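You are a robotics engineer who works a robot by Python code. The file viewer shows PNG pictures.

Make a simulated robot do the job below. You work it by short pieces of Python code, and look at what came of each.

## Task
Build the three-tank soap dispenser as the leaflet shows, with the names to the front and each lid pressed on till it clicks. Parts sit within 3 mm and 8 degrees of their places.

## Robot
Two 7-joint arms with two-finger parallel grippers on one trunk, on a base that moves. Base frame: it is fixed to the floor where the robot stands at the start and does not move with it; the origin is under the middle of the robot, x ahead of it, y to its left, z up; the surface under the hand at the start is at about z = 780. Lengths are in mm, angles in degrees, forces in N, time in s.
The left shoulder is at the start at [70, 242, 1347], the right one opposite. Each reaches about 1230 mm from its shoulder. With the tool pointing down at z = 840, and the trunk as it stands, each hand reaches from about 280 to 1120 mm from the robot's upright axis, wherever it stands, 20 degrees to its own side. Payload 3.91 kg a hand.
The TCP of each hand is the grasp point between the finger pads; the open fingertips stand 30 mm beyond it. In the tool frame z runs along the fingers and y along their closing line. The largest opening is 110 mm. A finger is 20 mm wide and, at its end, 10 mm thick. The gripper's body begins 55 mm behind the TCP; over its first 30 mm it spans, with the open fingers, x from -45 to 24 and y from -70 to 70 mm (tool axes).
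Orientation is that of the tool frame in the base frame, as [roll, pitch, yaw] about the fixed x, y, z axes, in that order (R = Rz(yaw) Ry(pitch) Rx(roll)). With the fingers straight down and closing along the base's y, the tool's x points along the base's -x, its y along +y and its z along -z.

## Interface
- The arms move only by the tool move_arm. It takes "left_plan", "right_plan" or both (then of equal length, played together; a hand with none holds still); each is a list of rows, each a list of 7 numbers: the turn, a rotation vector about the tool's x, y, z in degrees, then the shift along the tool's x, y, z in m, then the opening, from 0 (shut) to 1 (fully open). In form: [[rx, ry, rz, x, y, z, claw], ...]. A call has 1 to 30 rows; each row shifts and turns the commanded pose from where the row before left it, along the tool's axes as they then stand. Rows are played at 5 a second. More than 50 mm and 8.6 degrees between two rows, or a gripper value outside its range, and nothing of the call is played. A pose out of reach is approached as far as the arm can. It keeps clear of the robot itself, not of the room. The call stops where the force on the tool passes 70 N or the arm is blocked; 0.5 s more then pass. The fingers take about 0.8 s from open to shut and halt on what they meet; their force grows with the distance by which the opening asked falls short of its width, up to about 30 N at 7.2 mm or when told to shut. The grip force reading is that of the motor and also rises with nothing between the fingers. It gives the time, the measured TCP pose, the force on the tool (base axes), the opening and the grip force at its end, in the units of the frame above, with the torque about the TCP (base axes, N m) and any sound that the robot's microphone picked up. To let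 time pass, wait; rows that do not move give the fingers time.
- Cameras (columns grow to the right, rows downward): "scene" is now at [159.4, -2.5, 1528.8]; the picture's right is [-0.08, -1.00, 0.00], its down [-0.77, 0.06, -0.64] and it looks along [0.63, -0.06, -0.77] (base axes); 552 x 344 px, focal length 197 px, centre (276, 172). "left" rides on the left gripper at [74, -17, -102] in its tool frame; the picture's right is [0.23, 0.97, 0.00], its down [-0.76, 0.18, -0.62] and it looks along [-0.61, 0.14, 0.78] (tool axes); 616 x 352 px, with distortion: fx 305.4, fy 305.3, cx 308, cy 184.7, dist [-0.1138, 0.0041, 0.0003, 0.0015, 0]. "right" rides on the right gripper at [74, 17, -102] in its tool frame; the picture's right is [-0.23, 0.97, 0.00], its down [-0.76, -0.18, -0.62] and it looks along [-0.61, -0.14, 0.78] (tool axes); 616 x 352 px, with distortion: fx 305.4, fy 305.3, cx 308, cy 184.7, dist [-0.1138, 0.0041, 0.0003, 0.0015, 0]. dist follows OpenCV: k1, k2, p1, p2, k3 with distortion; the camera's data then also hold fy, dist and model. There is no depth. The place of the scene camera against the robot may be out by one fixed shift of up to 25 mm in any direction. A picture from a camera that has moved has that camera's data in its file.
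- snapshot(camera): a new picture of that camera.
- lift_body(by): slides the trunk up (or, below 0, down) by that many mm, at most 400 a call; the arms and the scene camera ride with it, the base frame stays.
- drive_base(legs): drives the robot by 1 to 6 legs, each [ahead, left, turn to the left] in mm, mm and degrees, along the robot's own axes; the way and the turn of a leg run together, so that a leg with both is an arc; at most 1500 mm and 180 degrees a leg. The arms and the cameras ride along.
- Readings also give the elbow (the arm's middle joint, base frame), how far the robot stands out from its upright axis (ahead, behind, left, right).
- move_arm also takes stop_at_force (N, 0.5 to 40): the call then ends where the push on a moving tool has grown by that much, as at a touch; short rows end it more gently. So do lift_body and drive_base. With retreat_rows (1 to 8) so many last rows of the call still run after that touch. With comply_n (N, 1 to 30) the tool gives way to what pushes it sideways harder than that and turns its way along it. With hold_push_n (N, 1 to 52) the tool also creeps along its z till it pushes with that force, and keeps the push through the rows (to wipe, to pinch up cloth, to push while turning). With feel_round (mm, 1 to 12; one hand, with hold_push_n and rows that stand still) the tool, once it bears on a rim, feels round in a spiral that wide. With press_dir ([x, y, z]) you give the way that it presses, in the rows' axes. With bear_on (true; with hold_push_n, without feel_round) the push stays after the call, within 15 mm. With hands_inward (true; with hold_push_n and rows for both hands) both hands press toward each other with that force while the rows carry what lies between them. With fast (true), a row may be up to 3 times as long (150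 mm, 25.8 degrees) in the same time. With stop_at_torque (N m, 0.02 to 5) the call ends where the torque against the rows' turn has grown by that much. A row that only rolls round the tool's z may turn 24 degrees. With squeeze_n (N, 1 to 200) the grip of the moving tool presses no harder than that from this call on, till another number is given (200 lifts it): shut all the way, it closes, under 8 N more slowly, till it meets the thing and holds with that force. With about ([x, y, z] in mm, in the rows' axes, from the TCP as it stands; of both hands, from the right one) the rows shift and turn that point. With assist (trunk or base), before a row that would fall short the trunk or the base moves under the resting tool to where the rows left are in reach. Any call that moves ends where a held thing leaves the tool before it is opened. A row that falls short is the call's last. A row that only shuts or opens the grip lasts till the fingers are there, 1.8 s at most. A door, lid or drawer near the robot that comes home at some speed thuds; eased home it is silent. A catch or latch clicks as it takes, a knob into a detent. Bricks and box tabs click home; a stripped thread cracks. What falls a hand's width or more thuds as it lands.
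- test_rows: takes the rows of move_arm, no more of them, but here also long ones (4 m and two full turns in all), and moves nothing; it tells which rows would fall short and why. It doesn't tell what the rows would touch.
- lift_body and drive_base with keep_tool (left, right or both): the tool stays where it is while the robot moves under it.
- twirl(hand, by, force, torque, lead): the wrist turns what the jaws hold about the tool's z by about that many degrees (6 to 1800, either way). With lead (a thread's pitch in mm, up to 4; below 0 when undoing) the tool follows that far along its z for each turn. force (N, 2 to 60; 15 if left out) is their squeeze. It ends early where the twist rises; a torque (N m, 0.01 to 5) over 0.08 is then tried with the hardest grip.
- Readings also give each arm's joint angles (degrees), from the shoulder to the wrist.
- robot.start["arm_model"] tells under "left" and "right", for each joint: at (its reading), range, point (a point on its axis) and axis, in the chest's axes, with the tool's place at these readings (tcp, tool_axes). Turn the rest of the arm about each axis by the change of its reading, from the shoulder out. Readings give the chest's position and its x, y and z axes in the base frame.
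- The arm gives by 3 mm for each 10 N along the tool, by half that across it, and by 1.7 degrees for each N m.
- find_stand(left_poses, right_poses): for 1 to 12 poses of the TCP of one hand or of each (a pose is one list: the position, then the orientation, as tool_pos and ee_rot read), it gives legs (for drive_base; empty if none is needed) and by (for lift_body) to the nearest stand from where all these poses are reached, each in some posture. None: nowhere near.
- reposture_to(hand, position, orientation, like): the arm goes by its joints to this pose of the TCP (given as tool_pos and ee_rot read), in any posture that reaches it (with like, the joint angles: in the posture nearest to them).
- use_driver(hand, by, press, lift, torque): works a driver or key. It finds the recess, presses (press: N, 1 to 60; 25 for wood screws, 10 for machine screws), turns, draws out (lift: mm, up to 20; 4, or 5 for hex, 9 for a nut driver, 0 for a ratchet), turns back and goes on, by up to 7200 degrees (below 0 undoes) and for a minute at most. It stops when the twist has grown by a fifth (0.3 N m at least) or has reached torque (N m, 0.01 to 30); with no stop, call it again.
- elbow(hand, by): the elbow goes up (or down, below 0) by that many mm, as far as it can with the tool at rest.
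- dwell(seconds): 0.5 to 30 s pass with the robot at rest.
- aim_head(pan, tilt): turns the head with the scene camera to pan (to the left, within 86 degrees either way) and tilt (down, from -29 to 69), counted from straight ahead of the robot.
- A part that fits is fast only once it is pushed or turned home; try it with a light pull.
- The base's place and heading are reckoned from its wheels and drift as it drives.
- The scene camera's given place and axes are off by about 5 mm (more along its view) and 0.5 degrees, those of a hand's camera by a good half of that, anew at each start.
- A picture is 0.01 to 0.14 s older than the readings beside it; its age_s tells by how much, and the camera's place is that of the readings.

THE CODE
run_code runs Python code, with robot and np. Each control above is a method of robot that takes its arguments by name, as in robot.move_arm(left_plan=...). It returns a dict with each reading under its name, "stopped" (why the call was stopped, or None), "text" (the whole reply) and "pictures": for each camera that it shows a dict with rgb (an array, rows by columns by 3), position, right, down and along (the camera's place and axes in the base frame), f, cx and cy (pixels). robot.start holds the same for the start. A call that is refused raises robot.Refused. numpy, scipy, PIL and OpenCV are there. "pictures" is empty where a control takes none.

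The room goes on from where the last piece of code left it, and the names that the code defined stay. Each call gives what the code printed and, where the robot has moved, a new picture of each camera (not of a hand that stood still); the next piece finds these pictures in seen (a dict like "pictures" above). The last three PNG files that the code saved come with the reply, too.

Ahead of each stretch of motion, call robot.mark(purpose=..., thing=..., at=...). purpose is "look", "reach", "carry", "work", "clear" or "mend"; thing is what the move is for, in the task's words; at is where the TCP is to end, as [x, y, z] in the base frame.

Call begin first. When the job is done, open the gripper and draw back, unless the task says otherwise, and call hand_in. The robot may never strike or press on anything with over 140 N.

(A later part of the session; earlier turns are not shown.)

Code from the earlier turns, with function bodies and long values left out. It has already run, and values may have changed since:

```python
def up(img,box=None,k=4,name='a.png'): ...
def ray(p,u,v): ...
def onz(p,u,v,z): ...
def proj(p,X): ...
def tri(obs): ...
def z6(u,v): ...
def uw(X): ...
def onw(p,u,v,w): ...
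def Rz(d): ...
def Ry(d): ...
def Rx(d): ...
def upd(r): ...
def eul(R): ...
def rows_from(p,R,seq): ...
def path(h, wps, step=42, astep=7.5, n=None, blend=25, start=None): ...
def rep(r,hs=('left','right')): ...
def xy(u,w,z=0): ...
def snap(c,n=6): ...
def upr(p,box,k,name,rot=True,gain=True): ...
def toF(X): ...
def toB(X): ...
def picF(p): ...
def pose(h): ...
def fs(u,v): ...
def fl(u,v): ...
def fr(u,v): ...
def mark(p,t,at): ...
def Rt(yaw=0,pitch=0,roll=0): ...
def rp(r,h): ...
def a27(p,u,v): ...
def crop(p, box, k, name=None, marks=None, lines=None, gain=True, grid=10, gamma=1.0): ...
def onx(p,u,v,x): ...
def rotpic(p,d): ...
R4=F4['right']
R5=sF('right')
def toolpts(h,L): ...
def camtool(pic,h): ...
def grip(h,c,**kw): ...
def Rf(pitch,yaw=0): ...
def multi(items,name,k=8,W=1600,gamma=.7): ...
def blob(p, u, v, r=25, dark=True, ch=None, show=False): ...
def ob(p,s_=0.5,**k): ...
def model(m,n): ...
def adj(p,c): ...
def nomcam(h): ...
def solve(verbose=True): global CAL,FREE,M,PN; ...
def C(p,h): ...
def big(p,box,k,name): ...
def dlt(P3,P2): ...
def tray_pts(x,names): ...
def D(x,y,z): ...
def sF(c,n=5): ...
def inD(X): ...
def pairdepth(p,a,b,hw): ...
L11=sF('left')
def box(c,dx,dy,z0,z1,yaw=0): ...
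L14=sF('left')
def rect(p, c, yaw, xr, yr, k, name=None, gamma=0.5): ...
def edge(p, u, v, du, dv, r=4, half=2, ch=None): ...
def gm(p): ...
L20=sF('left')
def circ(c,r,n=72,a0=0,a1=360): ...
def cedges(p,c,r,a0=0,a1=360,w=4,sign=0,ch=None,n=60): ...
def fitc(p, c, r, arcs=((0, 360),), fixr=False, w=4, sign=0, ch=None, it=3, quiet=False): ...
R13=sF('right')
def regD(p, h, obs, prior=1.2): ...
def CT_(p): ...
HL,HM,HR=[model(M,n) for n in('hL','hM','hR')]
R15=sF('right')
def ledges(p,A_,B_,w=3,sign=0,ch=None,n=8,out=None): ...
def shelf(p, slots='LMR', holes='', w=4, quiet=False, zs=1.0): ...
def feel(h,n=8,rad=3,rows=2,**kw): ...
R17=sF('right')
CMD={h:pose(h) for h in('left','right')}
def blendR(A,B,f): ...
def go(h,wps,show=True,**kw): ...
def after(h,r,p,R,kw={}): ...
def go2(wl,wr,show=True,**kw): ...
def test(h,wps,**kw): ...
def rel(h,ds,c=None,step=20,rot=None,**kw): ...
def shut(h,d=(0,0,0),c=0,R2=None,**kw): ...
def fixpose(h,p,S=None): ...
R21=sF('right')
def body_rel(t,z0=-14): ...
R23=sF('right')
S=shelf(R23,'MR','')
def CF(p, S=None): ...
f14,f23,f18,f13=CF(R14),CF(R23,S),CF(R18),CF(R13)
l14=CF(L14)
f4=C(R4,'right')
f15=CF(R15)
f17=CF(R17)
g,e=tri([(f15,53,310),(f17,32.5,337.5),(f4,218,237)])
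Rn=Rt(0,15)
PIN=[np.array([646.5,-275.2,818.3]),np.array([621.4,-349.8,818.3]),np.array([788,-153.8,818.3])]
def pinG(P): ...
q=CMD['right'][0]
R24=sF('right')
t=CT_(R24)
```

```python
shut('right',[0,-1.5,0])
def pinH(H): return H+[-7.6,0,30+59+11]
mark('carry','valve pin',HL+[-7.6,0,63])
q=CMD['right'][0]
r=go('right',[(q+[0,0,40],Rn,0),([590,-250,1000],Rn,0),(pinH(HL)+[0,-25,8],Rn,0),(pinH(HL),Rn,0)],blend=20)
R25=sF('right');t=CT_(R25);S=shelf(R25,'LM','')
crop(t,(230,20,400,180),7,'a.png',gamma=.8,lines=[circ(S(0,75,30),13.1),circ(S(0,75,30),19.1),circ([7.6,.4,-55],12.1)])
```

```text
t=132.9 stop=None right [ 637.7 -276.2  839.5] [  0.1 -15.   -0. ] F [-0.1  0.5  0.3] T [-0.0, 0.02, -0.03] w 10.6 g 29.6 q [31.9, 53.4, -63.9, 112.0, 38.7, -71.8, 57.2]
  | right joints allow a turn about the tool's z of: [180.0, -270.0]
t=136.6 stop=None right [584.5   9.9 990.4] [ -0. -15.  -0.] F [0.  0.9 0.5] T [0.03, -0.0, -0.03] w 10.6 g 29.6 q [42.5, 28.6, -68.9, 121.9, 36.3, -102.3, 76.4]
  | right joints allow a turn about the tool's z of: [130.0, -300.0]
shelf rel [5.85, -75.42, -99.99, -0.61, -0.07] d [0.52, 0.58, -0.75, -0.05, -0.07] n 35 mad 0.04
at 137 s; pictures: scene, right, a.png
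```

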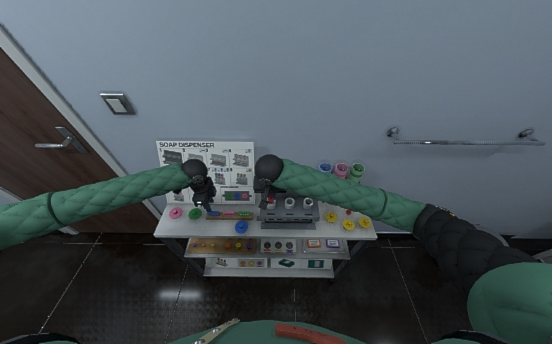

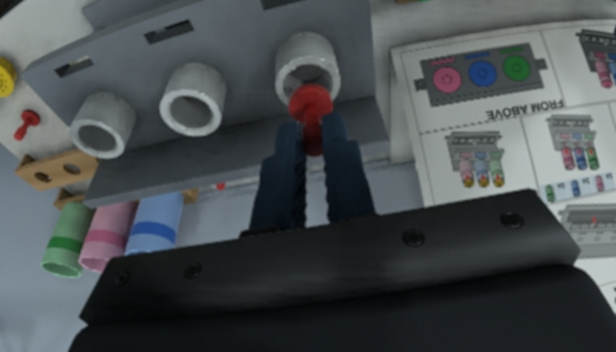

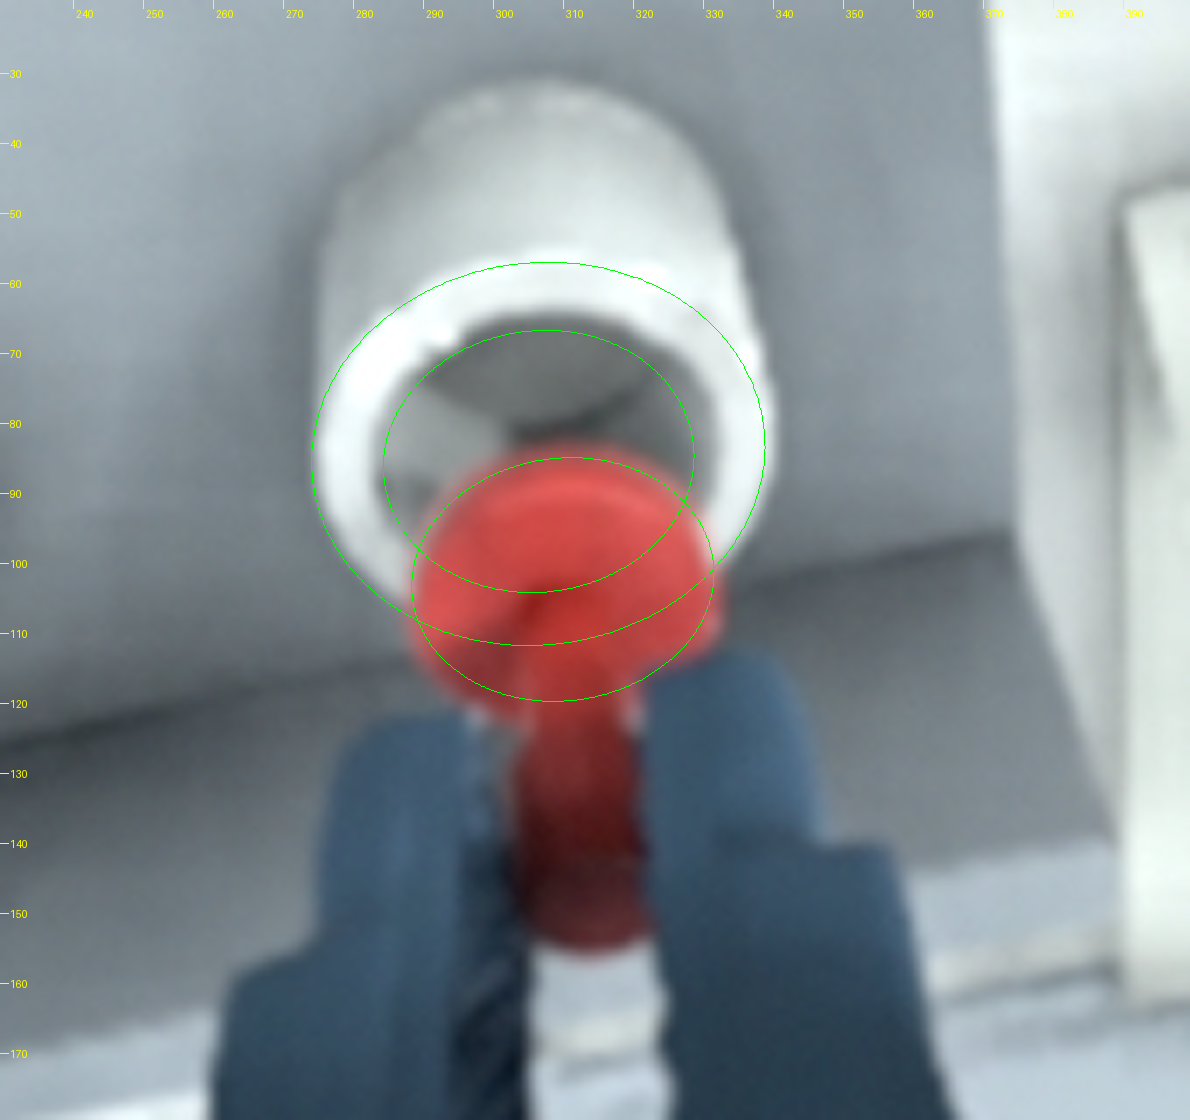

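```python
def pin_align(p,S,y,zb=-59.3):
    t=CT_(p)
    b1,r1=fitc(t,S(0,y,30),13.3,arcs=((75,285),),sign=1,w=4,ch=[0,1,1])
    b2,r2=fitc(t,S(0,y,30),19.1,arcs=((50,110),(250,310)),sign=-1,w=4,ch=[0,1,1],fixr=True)
    b3,r3=fitc(t,S(0,y,0),19.1,arcs=((115,245),),w=4,fixr=True)
    d1,_=fitc(t,[7.6,.4,zb+.5],12.1,arcs=((110,250),),ch=[1,-1,0],sign=-1,w=5,fixr=True)
    d2,_=fitc(t,[7.6,.4,zb+4],12.1,arcs=((45,95),(265,315)),ch=[1,-1,0],sign=-1,w=5,fixr=True)
    print('hole',S(0,y));return b1,b2,b3,d1,d2
o=pin_align(R25,S,75)
```

```text
circle [6.68, 0.21, -69.99] r 14.73 n 35 mad 0.13
circle [6.21, 0.32, -69.99] r 19.1 n 19 mad 0.08
circle [6.97, 0.66, -99.99] r 19.1 n 21 mad 0.24
circle [9.88, 0.42, -58.8] r 12.1 n 23 mad 0.31
circle [11.01, -0.13, -55.3] r 12.1 n 15 mad 0.36
hole [   6.6   -0.4 -100. ]
at 137 s; pictures: none, as the robot has not moved
```

```python
r=rel('right',[[-2.5,0,-5],[0,0,-35]],step=5,stop_at_force=3,blend=2)
R26=sF('right');t=CT_(R26);S=shelf(R26,'LM','');print(S(0,75))
crop(t,(230,50,400,200),7,'a.png',gamma=1.2,lines=[circ(S(0,75,30),13.1),circ(S(0,75,30),19.1)])
```

```text
t=139.2 stop=stopped in row 10 (right hand): the force on the tool changed by as much as was asked; the commanded pose now lies on the row's line, as far along as the tool got right [579.5   8.2 955.5] [ -0.  -14.9   0.1] F [-0.5 -0.2  1.1] T [0.03, -0.01, 0.02] w 10.6 g 30.4 q [40.3, 28.9, -70.2, 120.3, 33.6, -99.6, 75.9]
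  | right joints allow a turn about the tool's z of: [150.0, -300.0]
  | stopped in row 10 (right hand): the force on the tool changed by as much as was asked; the commanded pose now lies on the row's line, as far along as the tool got
shelf rel [10.41, -74.68, -64.36, -0.56, -0.06] d [0.07, -0.42, -0.03, -0.0, -0.06] n 56 mad 0.05
[ 11.2   0.3 -64.4]
at 139 s; pictures: scene, right, a.png
```

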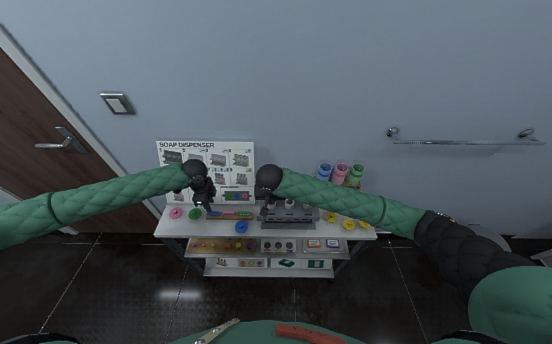

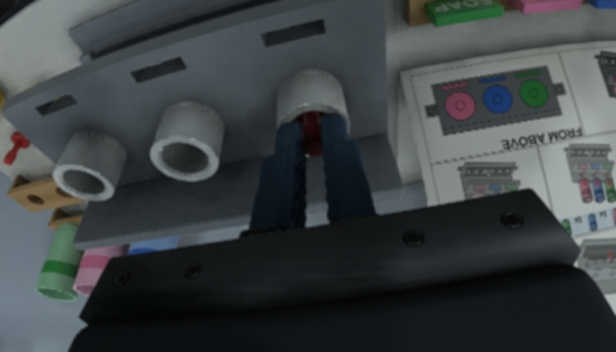

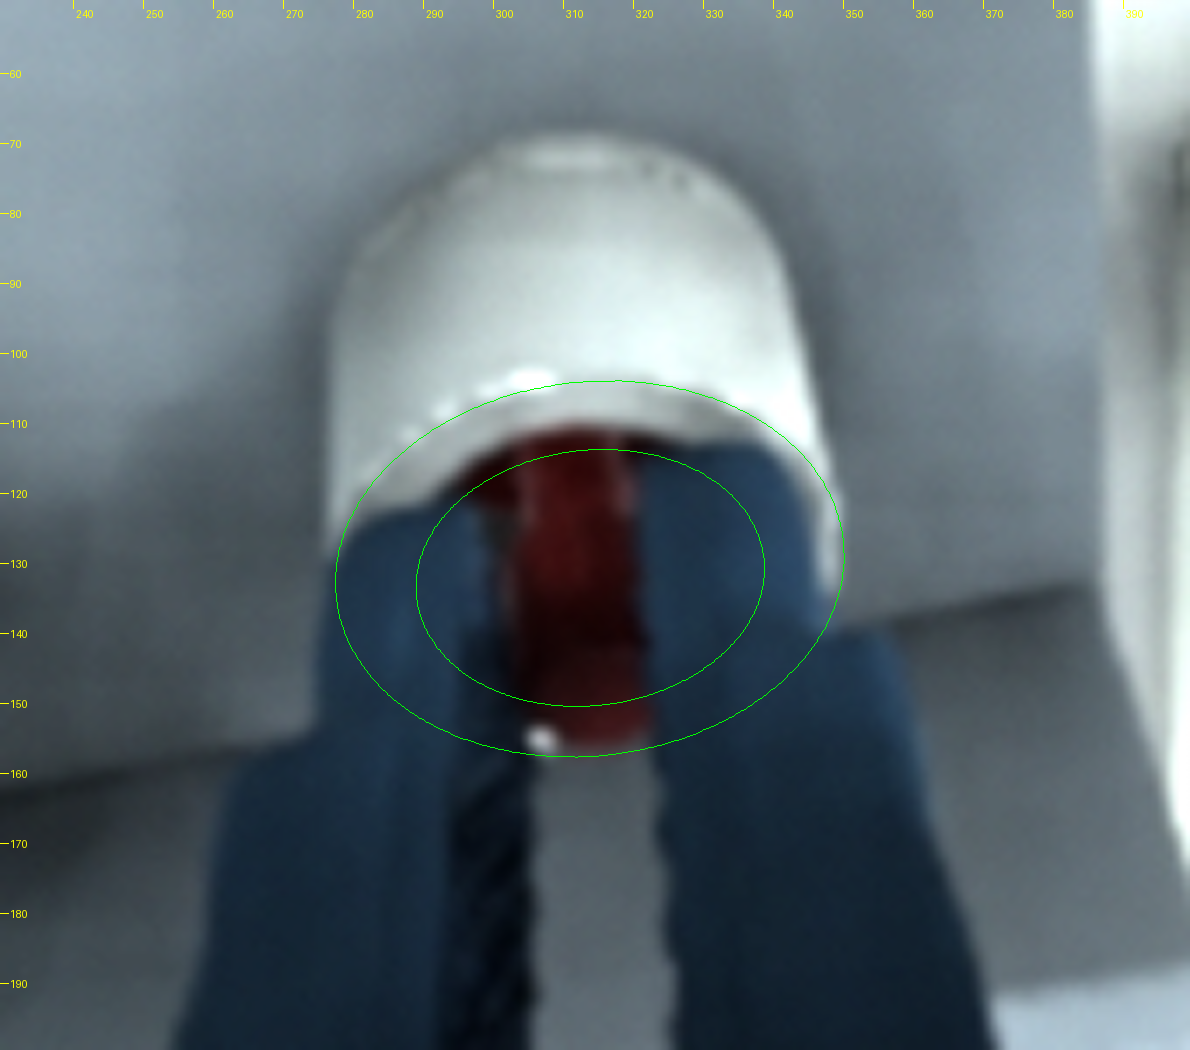

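```python
mark('clear','valve pin',HL+[-8,0,100])
fixpose('right',R26,S)
shut('right',c=.24)
mark('reach','valve pin',pinG(PIN[1]))
q=CMD['right'][0]
r=go('right',[(q+[0,0,32],Rn,.24),([590,-235,975],Rn,.24),(pinG(PIN[1])+[0,0,50],Rn,.24),(pinG(PIN[1]),Rn,.24)],blend=15)
def pin_rel(p,P):
    t=CT_(p);z=P[2]-p['tp'][2]
    c1,_=fitc(t,[7.8,0,z],5.5,ch=[1,-1,0],sign=-1,w=6,arcs=((-85,85),));c2,_=fitc(t,[c1[0]+1.5,c1[1],z-34],12.1,ch=[1,-1,0],sign=-1,w=5,arcs=((40,100),(260,320)),fixr=True);return c1,c2
R27=sF('right');c1,c2=pin_rel(R27,PIN[1]);crop(R27,(230,50,400,180),5,'a.png',gamma=.8)
```

```text
t=139.7 stop=None right [579.4  10.2 953.7] [ -0.2 -14.9   0.2] F [0.3 0.6 0.7] T [0.02, 0.02, -0.02] w 26.4 g 0.1 q [40.4, 28.8, -70.3, 120.2, 33.6, -99.6, 75.9]
  | right joints allow a turn about the tool's z of: [150.0, -300.0]
t=143.6 stop=None right [ 613.4 -347.5  839.7] [ -0.1 -14.9   0.1] F [0.2 0.5 0.2] T [-0.0, 0.04, -0.02] w 26.4 g 0.0 q [29.0, 60.9, -62.6, 113.5, 41.0, -66.3, 54.6]
  | right joints allow a turn about the tool's z of: [190.0, -260.0]
circle [8.66, -1.86, -21.4] r 4.77 n 28 mad 0.16
circle [9.29, -2.05, -55.4] r 12.1 n 20 mad 0.05
at 144 s; pictures: scene, right, a.png
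```

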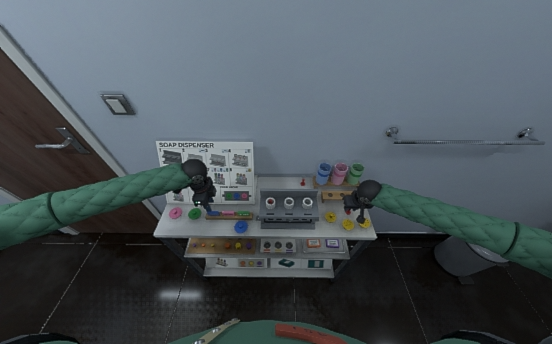

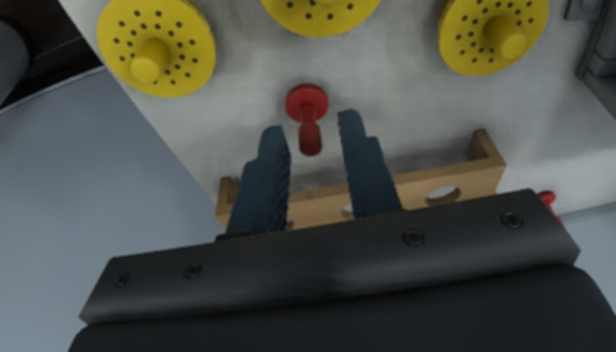

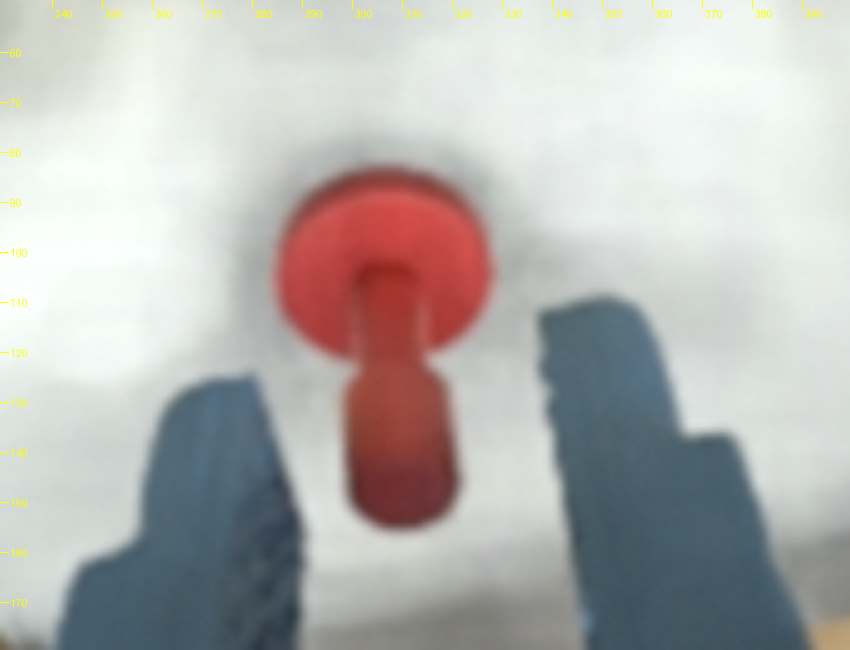

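```python
shut('right',[0,-2.2,0])
def pinH(H): return H+[-9.8,-.3,30+59.5+10]
mark('carry','valve pin',HM+[-9.8,0,64])
q=CMD['right'][0]
r=go('right',[(q+[0,0,40],Rn,0),([590,-270,1000],Rn,0),(pinH(HM)+[0,-25,8],Rn,0),(pinH(HM),Rn,0)],blend=20)
R28=sF('right');t=CT_(R28);S=shelf(R28,'LMR','');o=pin_align(R28,S,0,-59.8)
crop(t,(230,20,400,180),6,'a.png',gamma=1,lines=[circ(S(0,0,30),13.1),circ(S(0,0,30),19.1)])
print('pin L',onz(t,*proj(t,S(0,75,42))[0],S(0,0,42)[2]))
crop(t,(380,0,520,130),8,'b.png',gamma=1,lines=[circ(S(0,75,30),19.1),circ(S(0,75,42.5),5.8)])
```

```text
t=144.3 stop=None right [ 613.8 -350.   839.5] [  0.2 -14.9  -0. ] F [-0.6 -0.1 -0.5] T [0.02, 0.0, -0.01] w 10.4 g 29.6 q [28.9, 61.1, -62.6, 113.4, 41.2, -66.0, 54.4]
  | right joints allow a turn about the tool's z of: [190.0, -260.0]
t=147.7 stop=None right [579.1 -67.5 990.3] [  0.1 -14.9   0.1] F [ 0.1  0.3 -0.5] T [-0.01, -0.03, 0.0] w 10.4 g 29.9 q [40.7, 37.2, -66.7, 126.1, 38.2, -98.9, 73.7]
  | right joints allow a turn about the tool's z of: [140.0, -290.0]
shelf rel [11.18, 0.88, -99.55, -0.6, -0.06] d [0.41, -0.57, -0.42, -0.03, -0.06] n 44 mad 0.05
circle [11.55, 0.62, -69.55] r 14.73 n 34 mad 0.12
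circle [11.31, 0.78, -69.55] r 19.1 n 18 mad 0.12
circle [11.98, 1.27, -99.55] r 19.1 n 19 mad 0.14
circle [8.88, 0.41, -59.3] r 12.1 n 23 mad 0.16
circle [10.63, 0.05, -55.8] r 12.1 n 16 mad 0.16
hole [ 11.2   0.9 -99.6]
pin L [ 12.   75.9 -57.6]
at 148 s; pictures: scene, right, a.png, b.png
```

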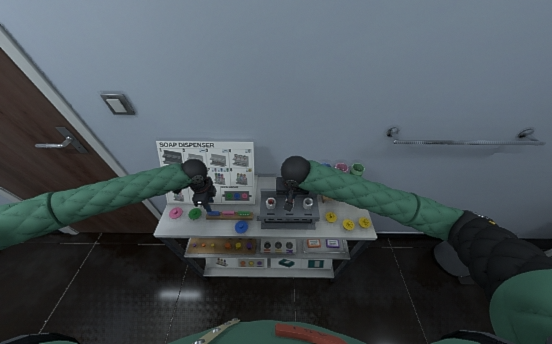

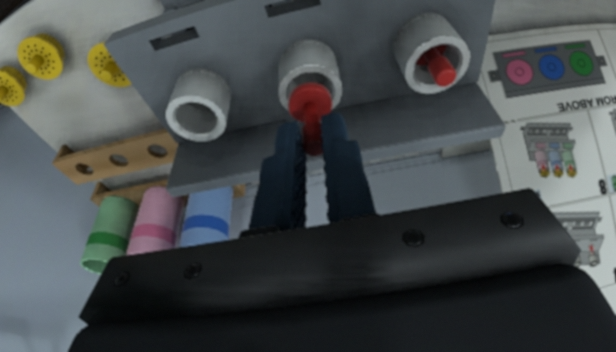

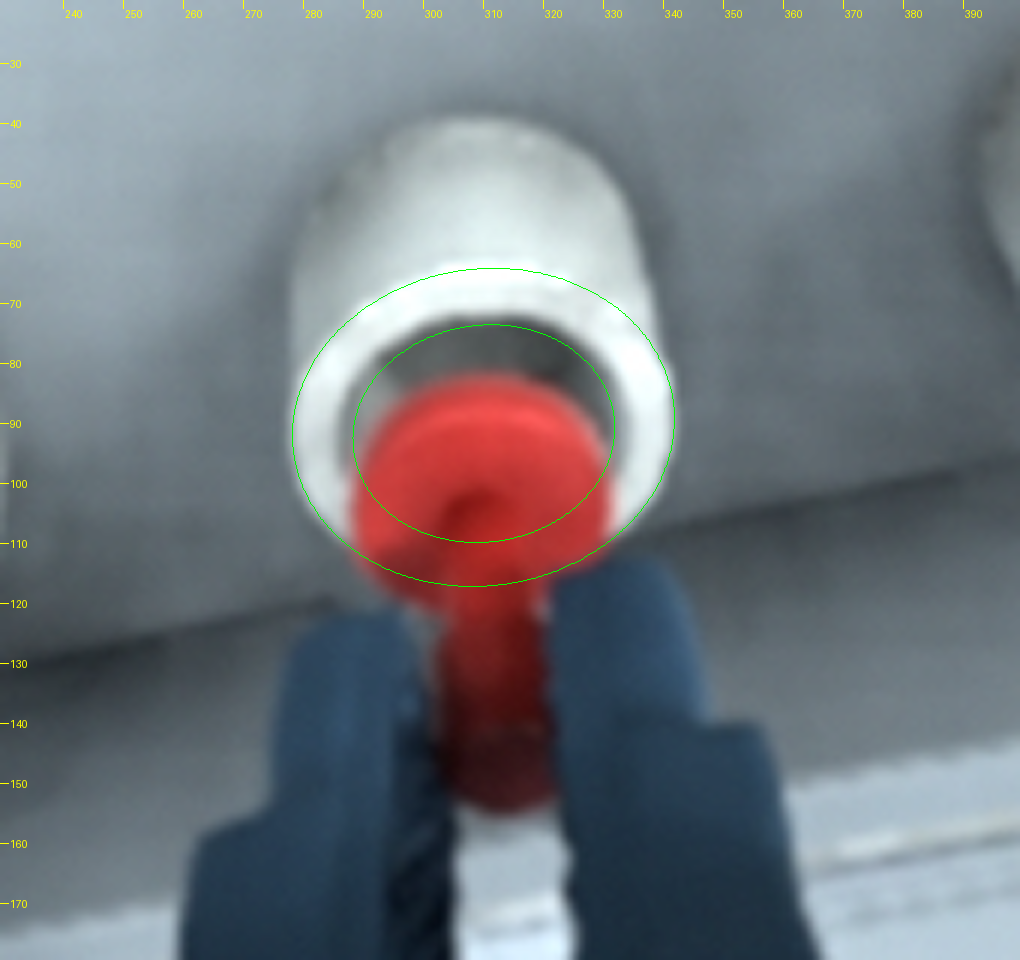

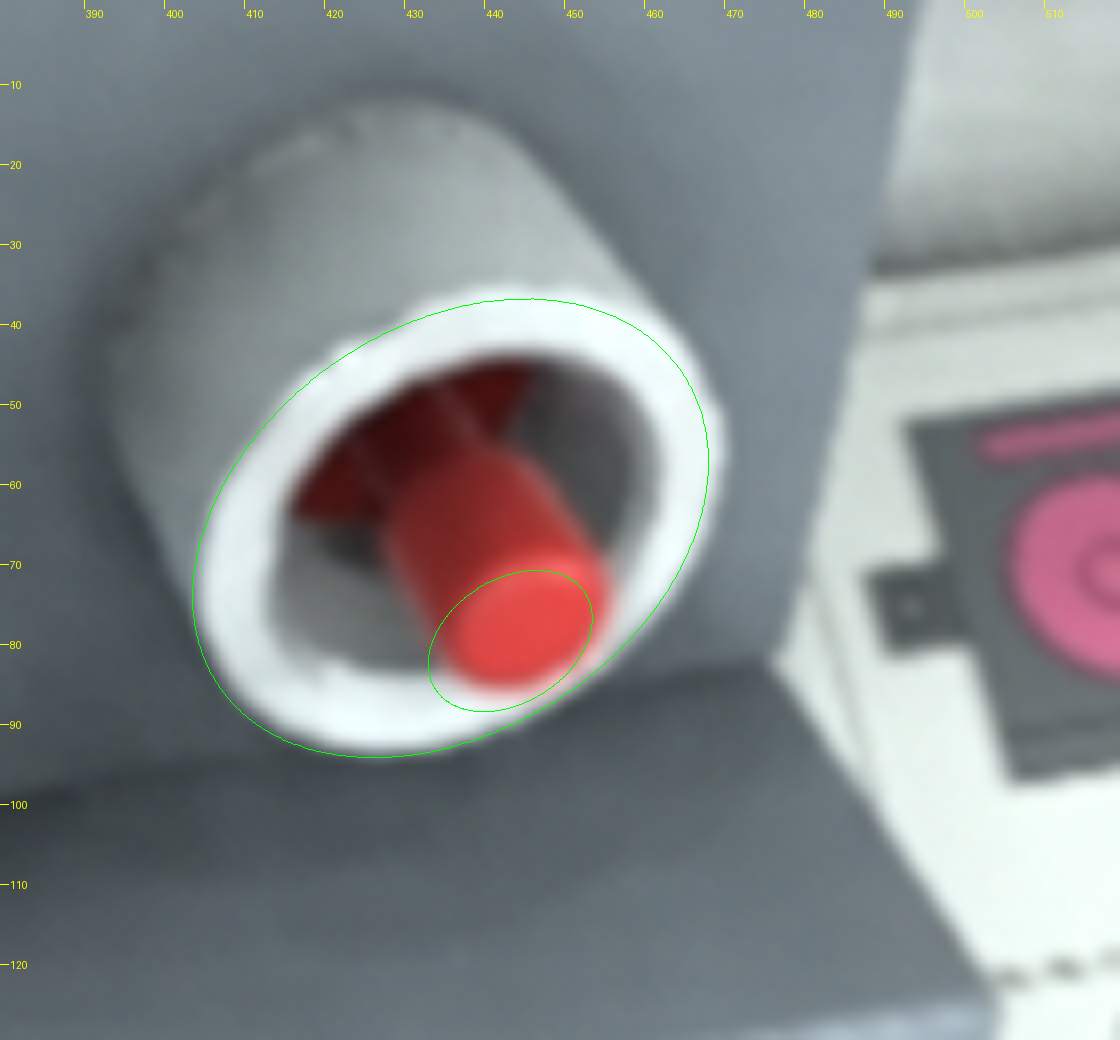

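```python
r=rel('right',[[2,.5,-5],[0,0,-34]],step=5,stop_at_force=3,blend=2)
R29=sF('right');t=CT_(R29);S=shelf(R29,'LMR','');print(S(0,0))
```

```text
t=150.3 stop=stopped in row 10 (right hand): the force on the tool changed by as much as was asked; the commanded pose now lies on the row's line, as far along as the tool got right [582.1 -65.4 954.9] [  0.1 -14.9   0.1] F [-0.3  0.3  2. ] T [0.03, 0.03, -0.03] w 10.4 g 29.7 q [38.9, 37.0, -67.8, 123.5, 35.7, -96.0, 72.8]
  | right joints allow a turn about the tool's z of: [160.0, -290.0]
  | stopped in row 10 (right hand): the force on the tool changed by as much as was asked; the commanded pose now lies on the row's line, as far along as the tool got
shelf rel [8.54, -0.03, -64.25, -0.57, -0.08] d [0.75, 0.61, -0.52, -0.01, -0.08] n 64 mad 0.05
[  8.5  -0.  -64.3]
at 150 s; pictures: scene, right
```

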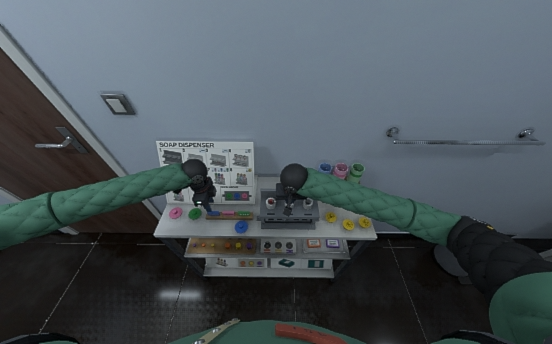

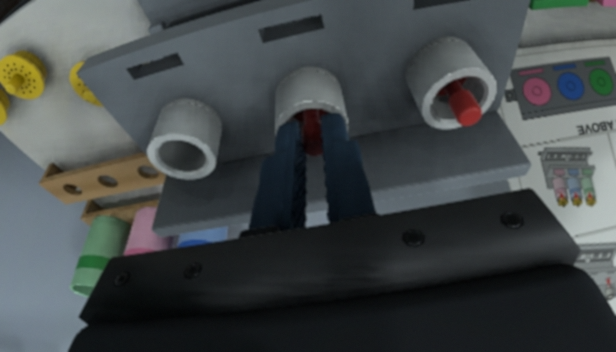

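```python
cn=adj(nomcam('right'),CAL['right'])
print([onx(cn,u,v,24) for u,v in[(530,189),(580,253),(112,258),(80,318)]])
f28=CF(R28,shelf(R28,'LMR','',quiet=True));f25=CF(R25);f13=CF(R13)
crop(f28,(70,170,250,285),8,'a.png',gamma=.8,lines=[circ([790,y,z],28) for y in(-255,-330,-405) for z in(808,910)])
```

```text
[array([ 24. ,  53.9, -56.7]), array([ 24. ,  53.8, -75.2]), array([ 24. , -52.9, -56.3]), array([ 24. , -53. , -74.6])]
at 150 s; pictures: a.png
```

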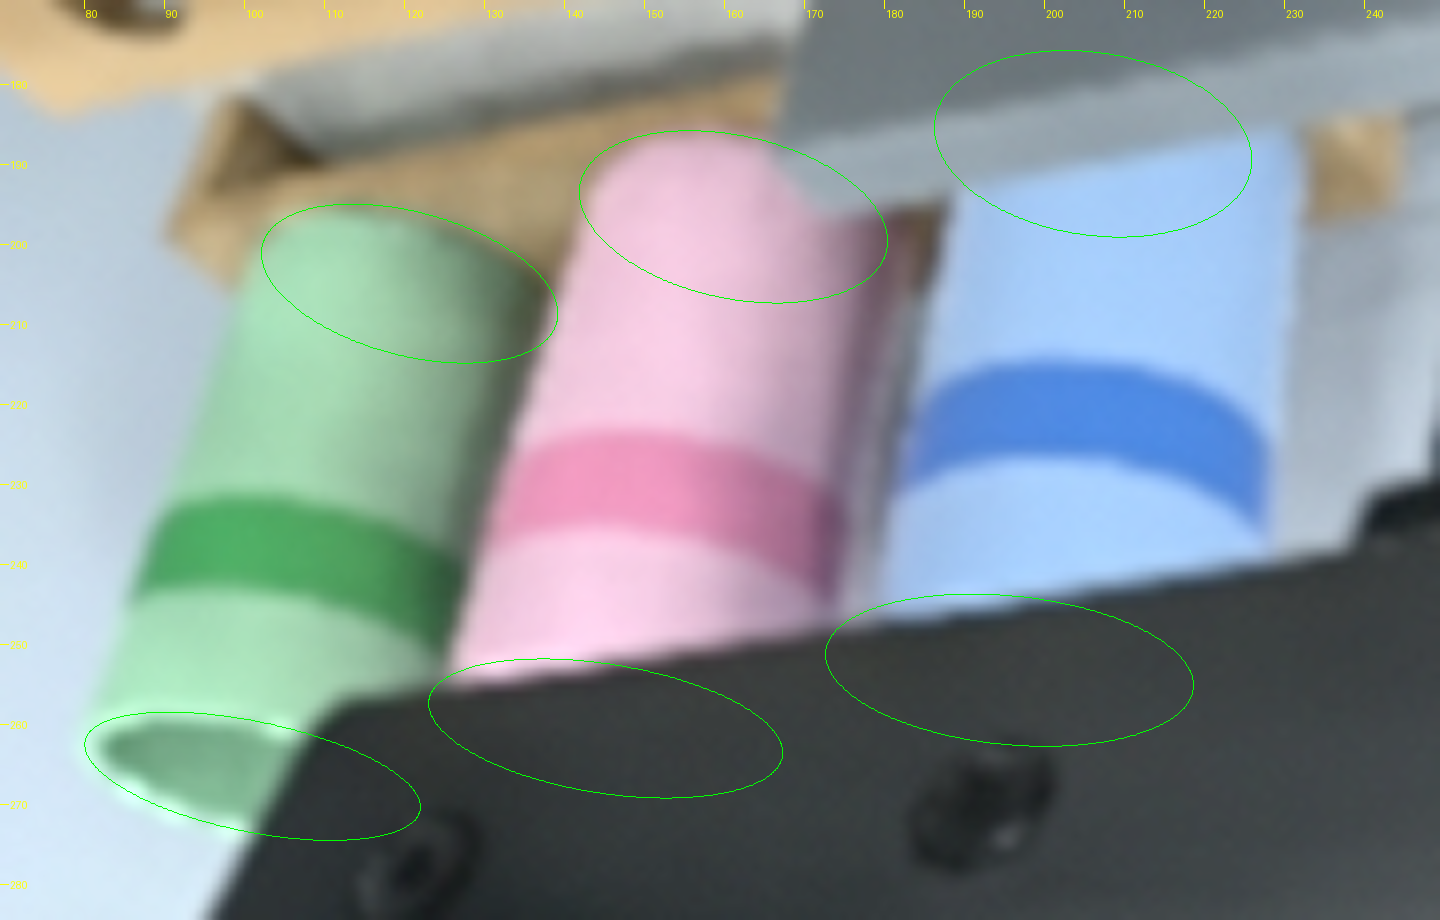

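```python
mark('clear','valve pin',HM+[-8,0,100])
fixpose('right',R29,S)
shut('right',c=.24)
mark('reach','valve pin',pinG(PIN[2]))
q=CMD['right'][0]
r=go('right',[(q+[0,0,45],Rn,.24),([775,-148,1000],Rn,.24),(pinG(PIN[2])+[0,2,36],Rn,.24)],blend=20)
R30=sF('right');c1,c2=pin_rel(R30,PIN[2]);t=CT_(R30);tp=R30['tp']
crop(t,(60,0,420,240),4,'a.png',gamma=.8,lines=[circ(np.array([790,-246,z])-tp,29) for z in(808,910)])
```

```text
t=151.1 stop=None right [582.1 -65.6 954.5] [ -0.1 -14.7   0.1] F [ 0.4 -0.2 -0.2] T [-0.0, -0.03, -0.04] w 26.3 g 0.0 q [38.9, 37.0, -67.8, 123.5, 35.7, -96.0, 72.7]
  | right joints allow a turn about the tool's z of: [160.0, -290.0]
t=153.9 stop=None right [ 781.8 -151.4  874.1] [ -0.1 -15.   -0.4] F [0.2 1.4 0.2] T [-0.01, 0.02, 0.01] w 26.3 g 0.0 q [42.7, 35.8, -63.6, 96.6, 40.5, -79.9, 54.0]
  | right joints allow a turn about the tool's z of: [170.0, -260.0]
circle [5.41, -2.02, -55.8] r 5.44 n 28 mad 0.06
circle [6.22, -2.08, -89.8] r 12.1 n 20 mad 0.09
at 154 s; pictures: scene, right, a.png
```

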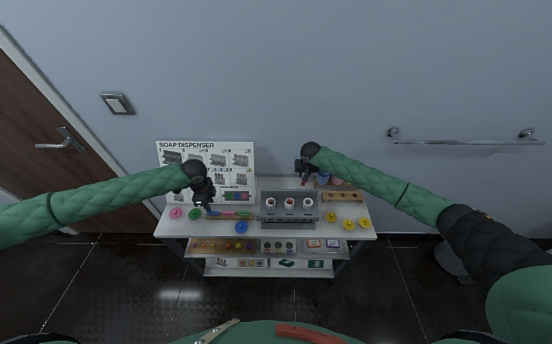

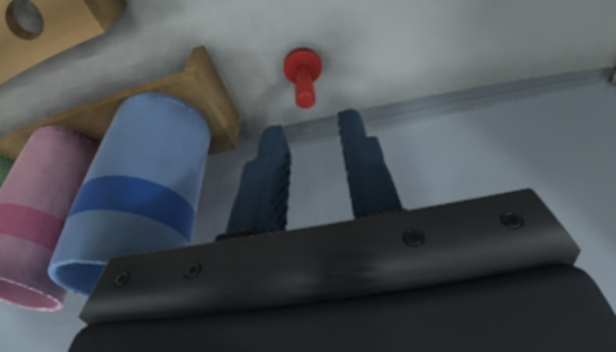

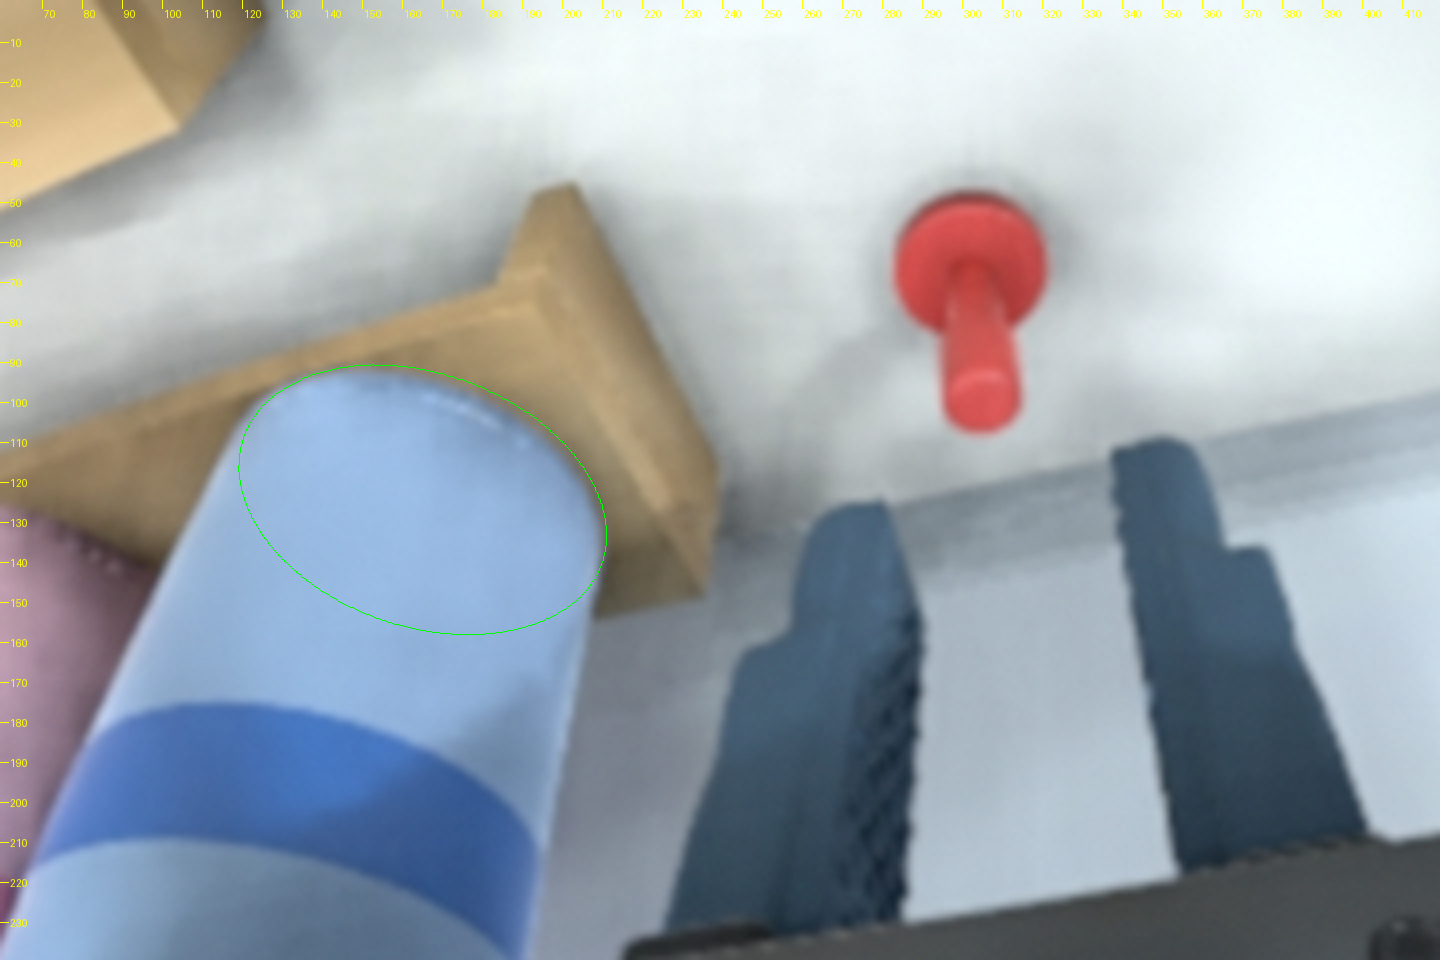

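```python
r=rel('right',[[-3,-2.3,-34.7]],step=10,stop_at_force=4)
R31=sF('right');c1,c2=pin_rel(R31,PIN[2])
assert r['stopped'] is None and abs(c2[1])<3
shut('right',[0,c2[1]-.3,0])
mark('carry','valve pin',HR+[-9.5,0,64])
q=CMD['right'][0]
r=go('right',[(q+[0,1,40],Rn,0),(q+[-10,4,180],Rn,0),(pinH(HR)+[10,0,28],Rn,0),(pinH(HR),Rn,0)],blend=20)
R32=sF('right');t=CT_(R32);S=shelf(R32,'MR','');o=pin_align(R32,S,-75,779.6-R31['tp'][2])
crop(t,(230,0,520,180),5,'a.png',gamma=1,lines=[circ(S(0,-75,30),13.1),circ(S(0,-75,30),19.1),circ(S(0,0,42.5),5.8)])
```

```text
t=155.8 stop=None right [ 777.3 -153.8  841.9] [ -0.1 -15.   -0.4] F [-0.   0.2  0.1] T [0.01, 0.01, 0.0] w 26.3 g 0.1 q [40.9, 35.3, -64.1, 94.5, 39.0, -77.3, 53.5]
  | right joints allow a turn about the tool's z of: [170.0, -260.0]
circle [11.33, 1.07, -23.6] r 5.03 n 28 mad 0.07
circle [12.28, 0.98, -57.6] r 12.1 n 20 mad 0.09
t=156.7 stop=None right [ 777.1 -153.2  841.9] [ -0.1 -15.   -0.4] F [-0.7 -0.   0.5] T [0.01, -0.02, -0.04] w 10.5 g 30.4 q [40.9, 35.3, -64.1, 94.5, 39.0, -77.3, 53.5]
  | right joints allow a turn about the tool's z of: [170.0, -260.0]
t=159.5 stop=None right [ 580.4 -143.2  991.9] [  0.3 -15.   -0.2] F [-1.7  0.4 -0.7] T [-0.02, -0.0, -0.01] w 10.5 g 29.5 q [38.6, 45.9, -63.3, 128.6, 40.6, -94.1, 69.9]
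  | right joints allow a turn about the tool's z of: [160.0, -280.0]
shelf rel [10.12, 77.15, -100.74, -0.56, -0.0] d [0.67, -0.01, 0.0, -0.0, -0.0] n 12 mad 0.02
circle [10.26, 1.82, -70.74] r 14.72 n 35 mad 0.13
circle [9.68, 1.96, -70.74] r 19.1 n 18 mad 0.07
circle [10.73, 2.4, -100.74] r 19.1 n 19 mad 0.2
circle [11.47, 0.58, -61.8] r 12.1 n 23 mad 0.1
circle [13.63, 0.31, -58.3] r 12.1 n 16 mad 0.22
hole [   9.4    2.1 -100.7]
at 160 s; pictures: scene, right, a.png
```

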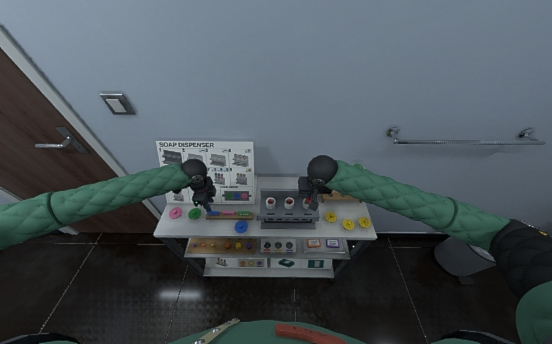

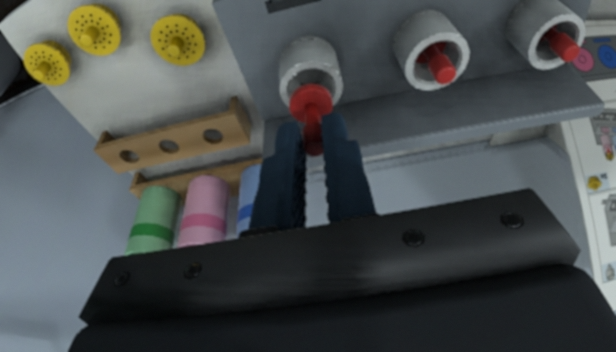

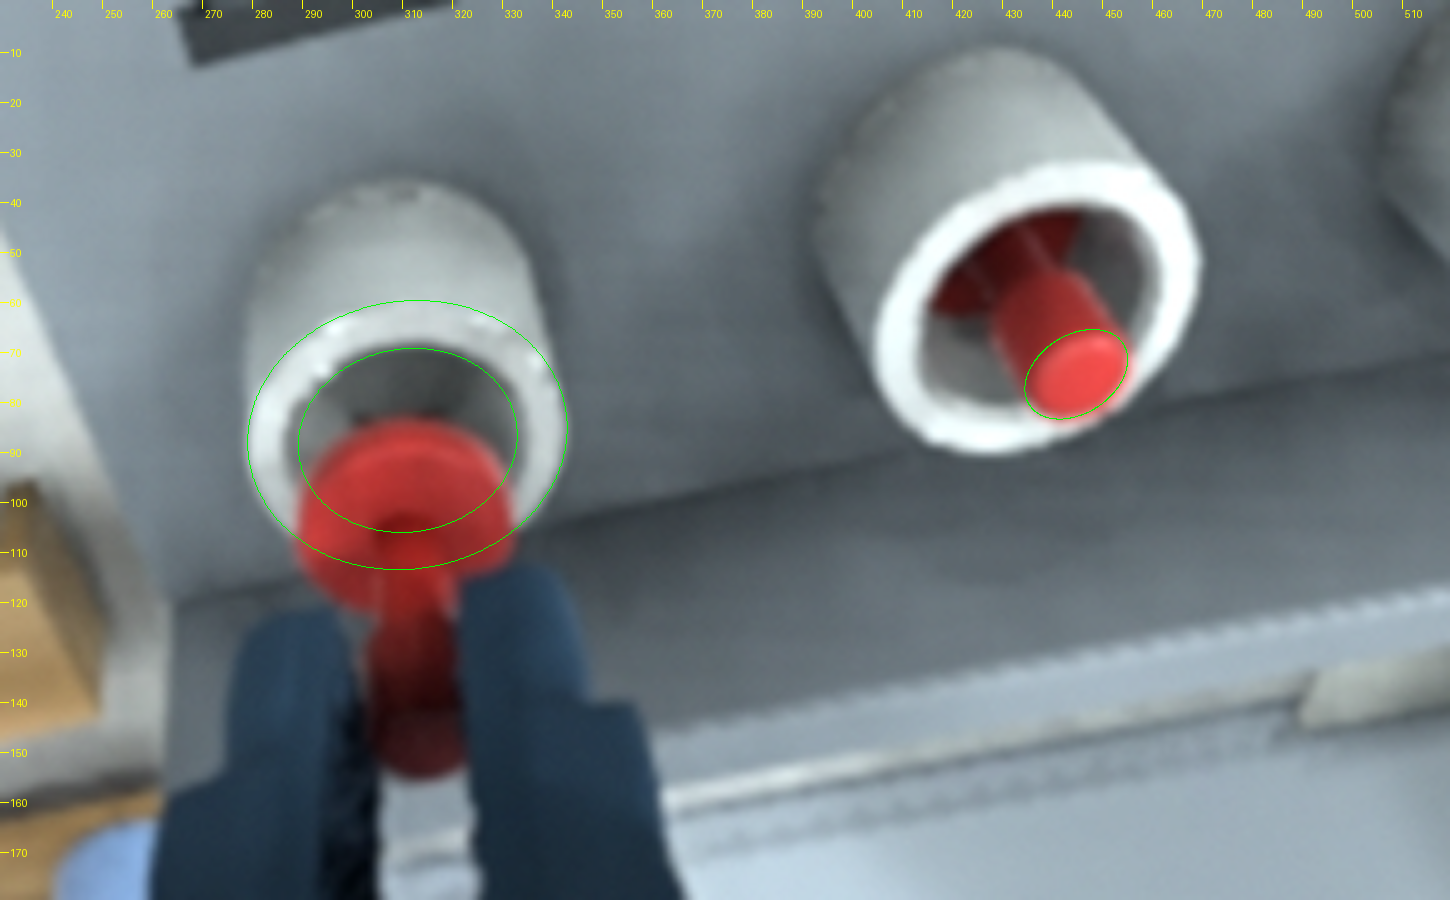

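```python
r=rel('right',[[-.6,1.5,-5],[0,0,-36]],step=5,stop_at_force=3,blend=2)
R33=sF('right');t=CT_(R33);S33=shelf(R33,'MR','');print(S33(0,-75))
L23=sF('left');crop(L23,(240,10,370,250),6,'a.png',gamma=.8)
multi([(L11,(40,60,215,135)),(L20,(425,110,605,190))],'b.png',k=8)
```

```text
t=162.1 stop=stopped in row 10 (right hand): the force on the tool changed by as much as was asked; the commanded pose now lies on the row's line, as far along as the tool got right [ 580.4 -141.1  955.6] [  0.3 -15.1  -0.2] F [-0.4  0.7  1.5] T [-0.03, -0.01, 0.01] w 10.5 g 29.9 q [36.6, 45.5, -64.5, 126.4, 37.8, -91.5, 69.2]
  | right joints allow a turn about the tool's z of: [170.0, -280.0]
  | stopped in row 10 (right hand): the force on the tool changed by as much as was asked; the commanded pose now lies on the row's line, as far along as the tool got
shelf rel [10.0, 75.76, -65.66, -0.65, -0.05] d [0.5, 0.71, -1.22, -0.08, -0.05] n 34 mad 0.05
[  9.2   0.8 -65.7]
at 162 s; pictures: scene, right, a.png, b.png
```

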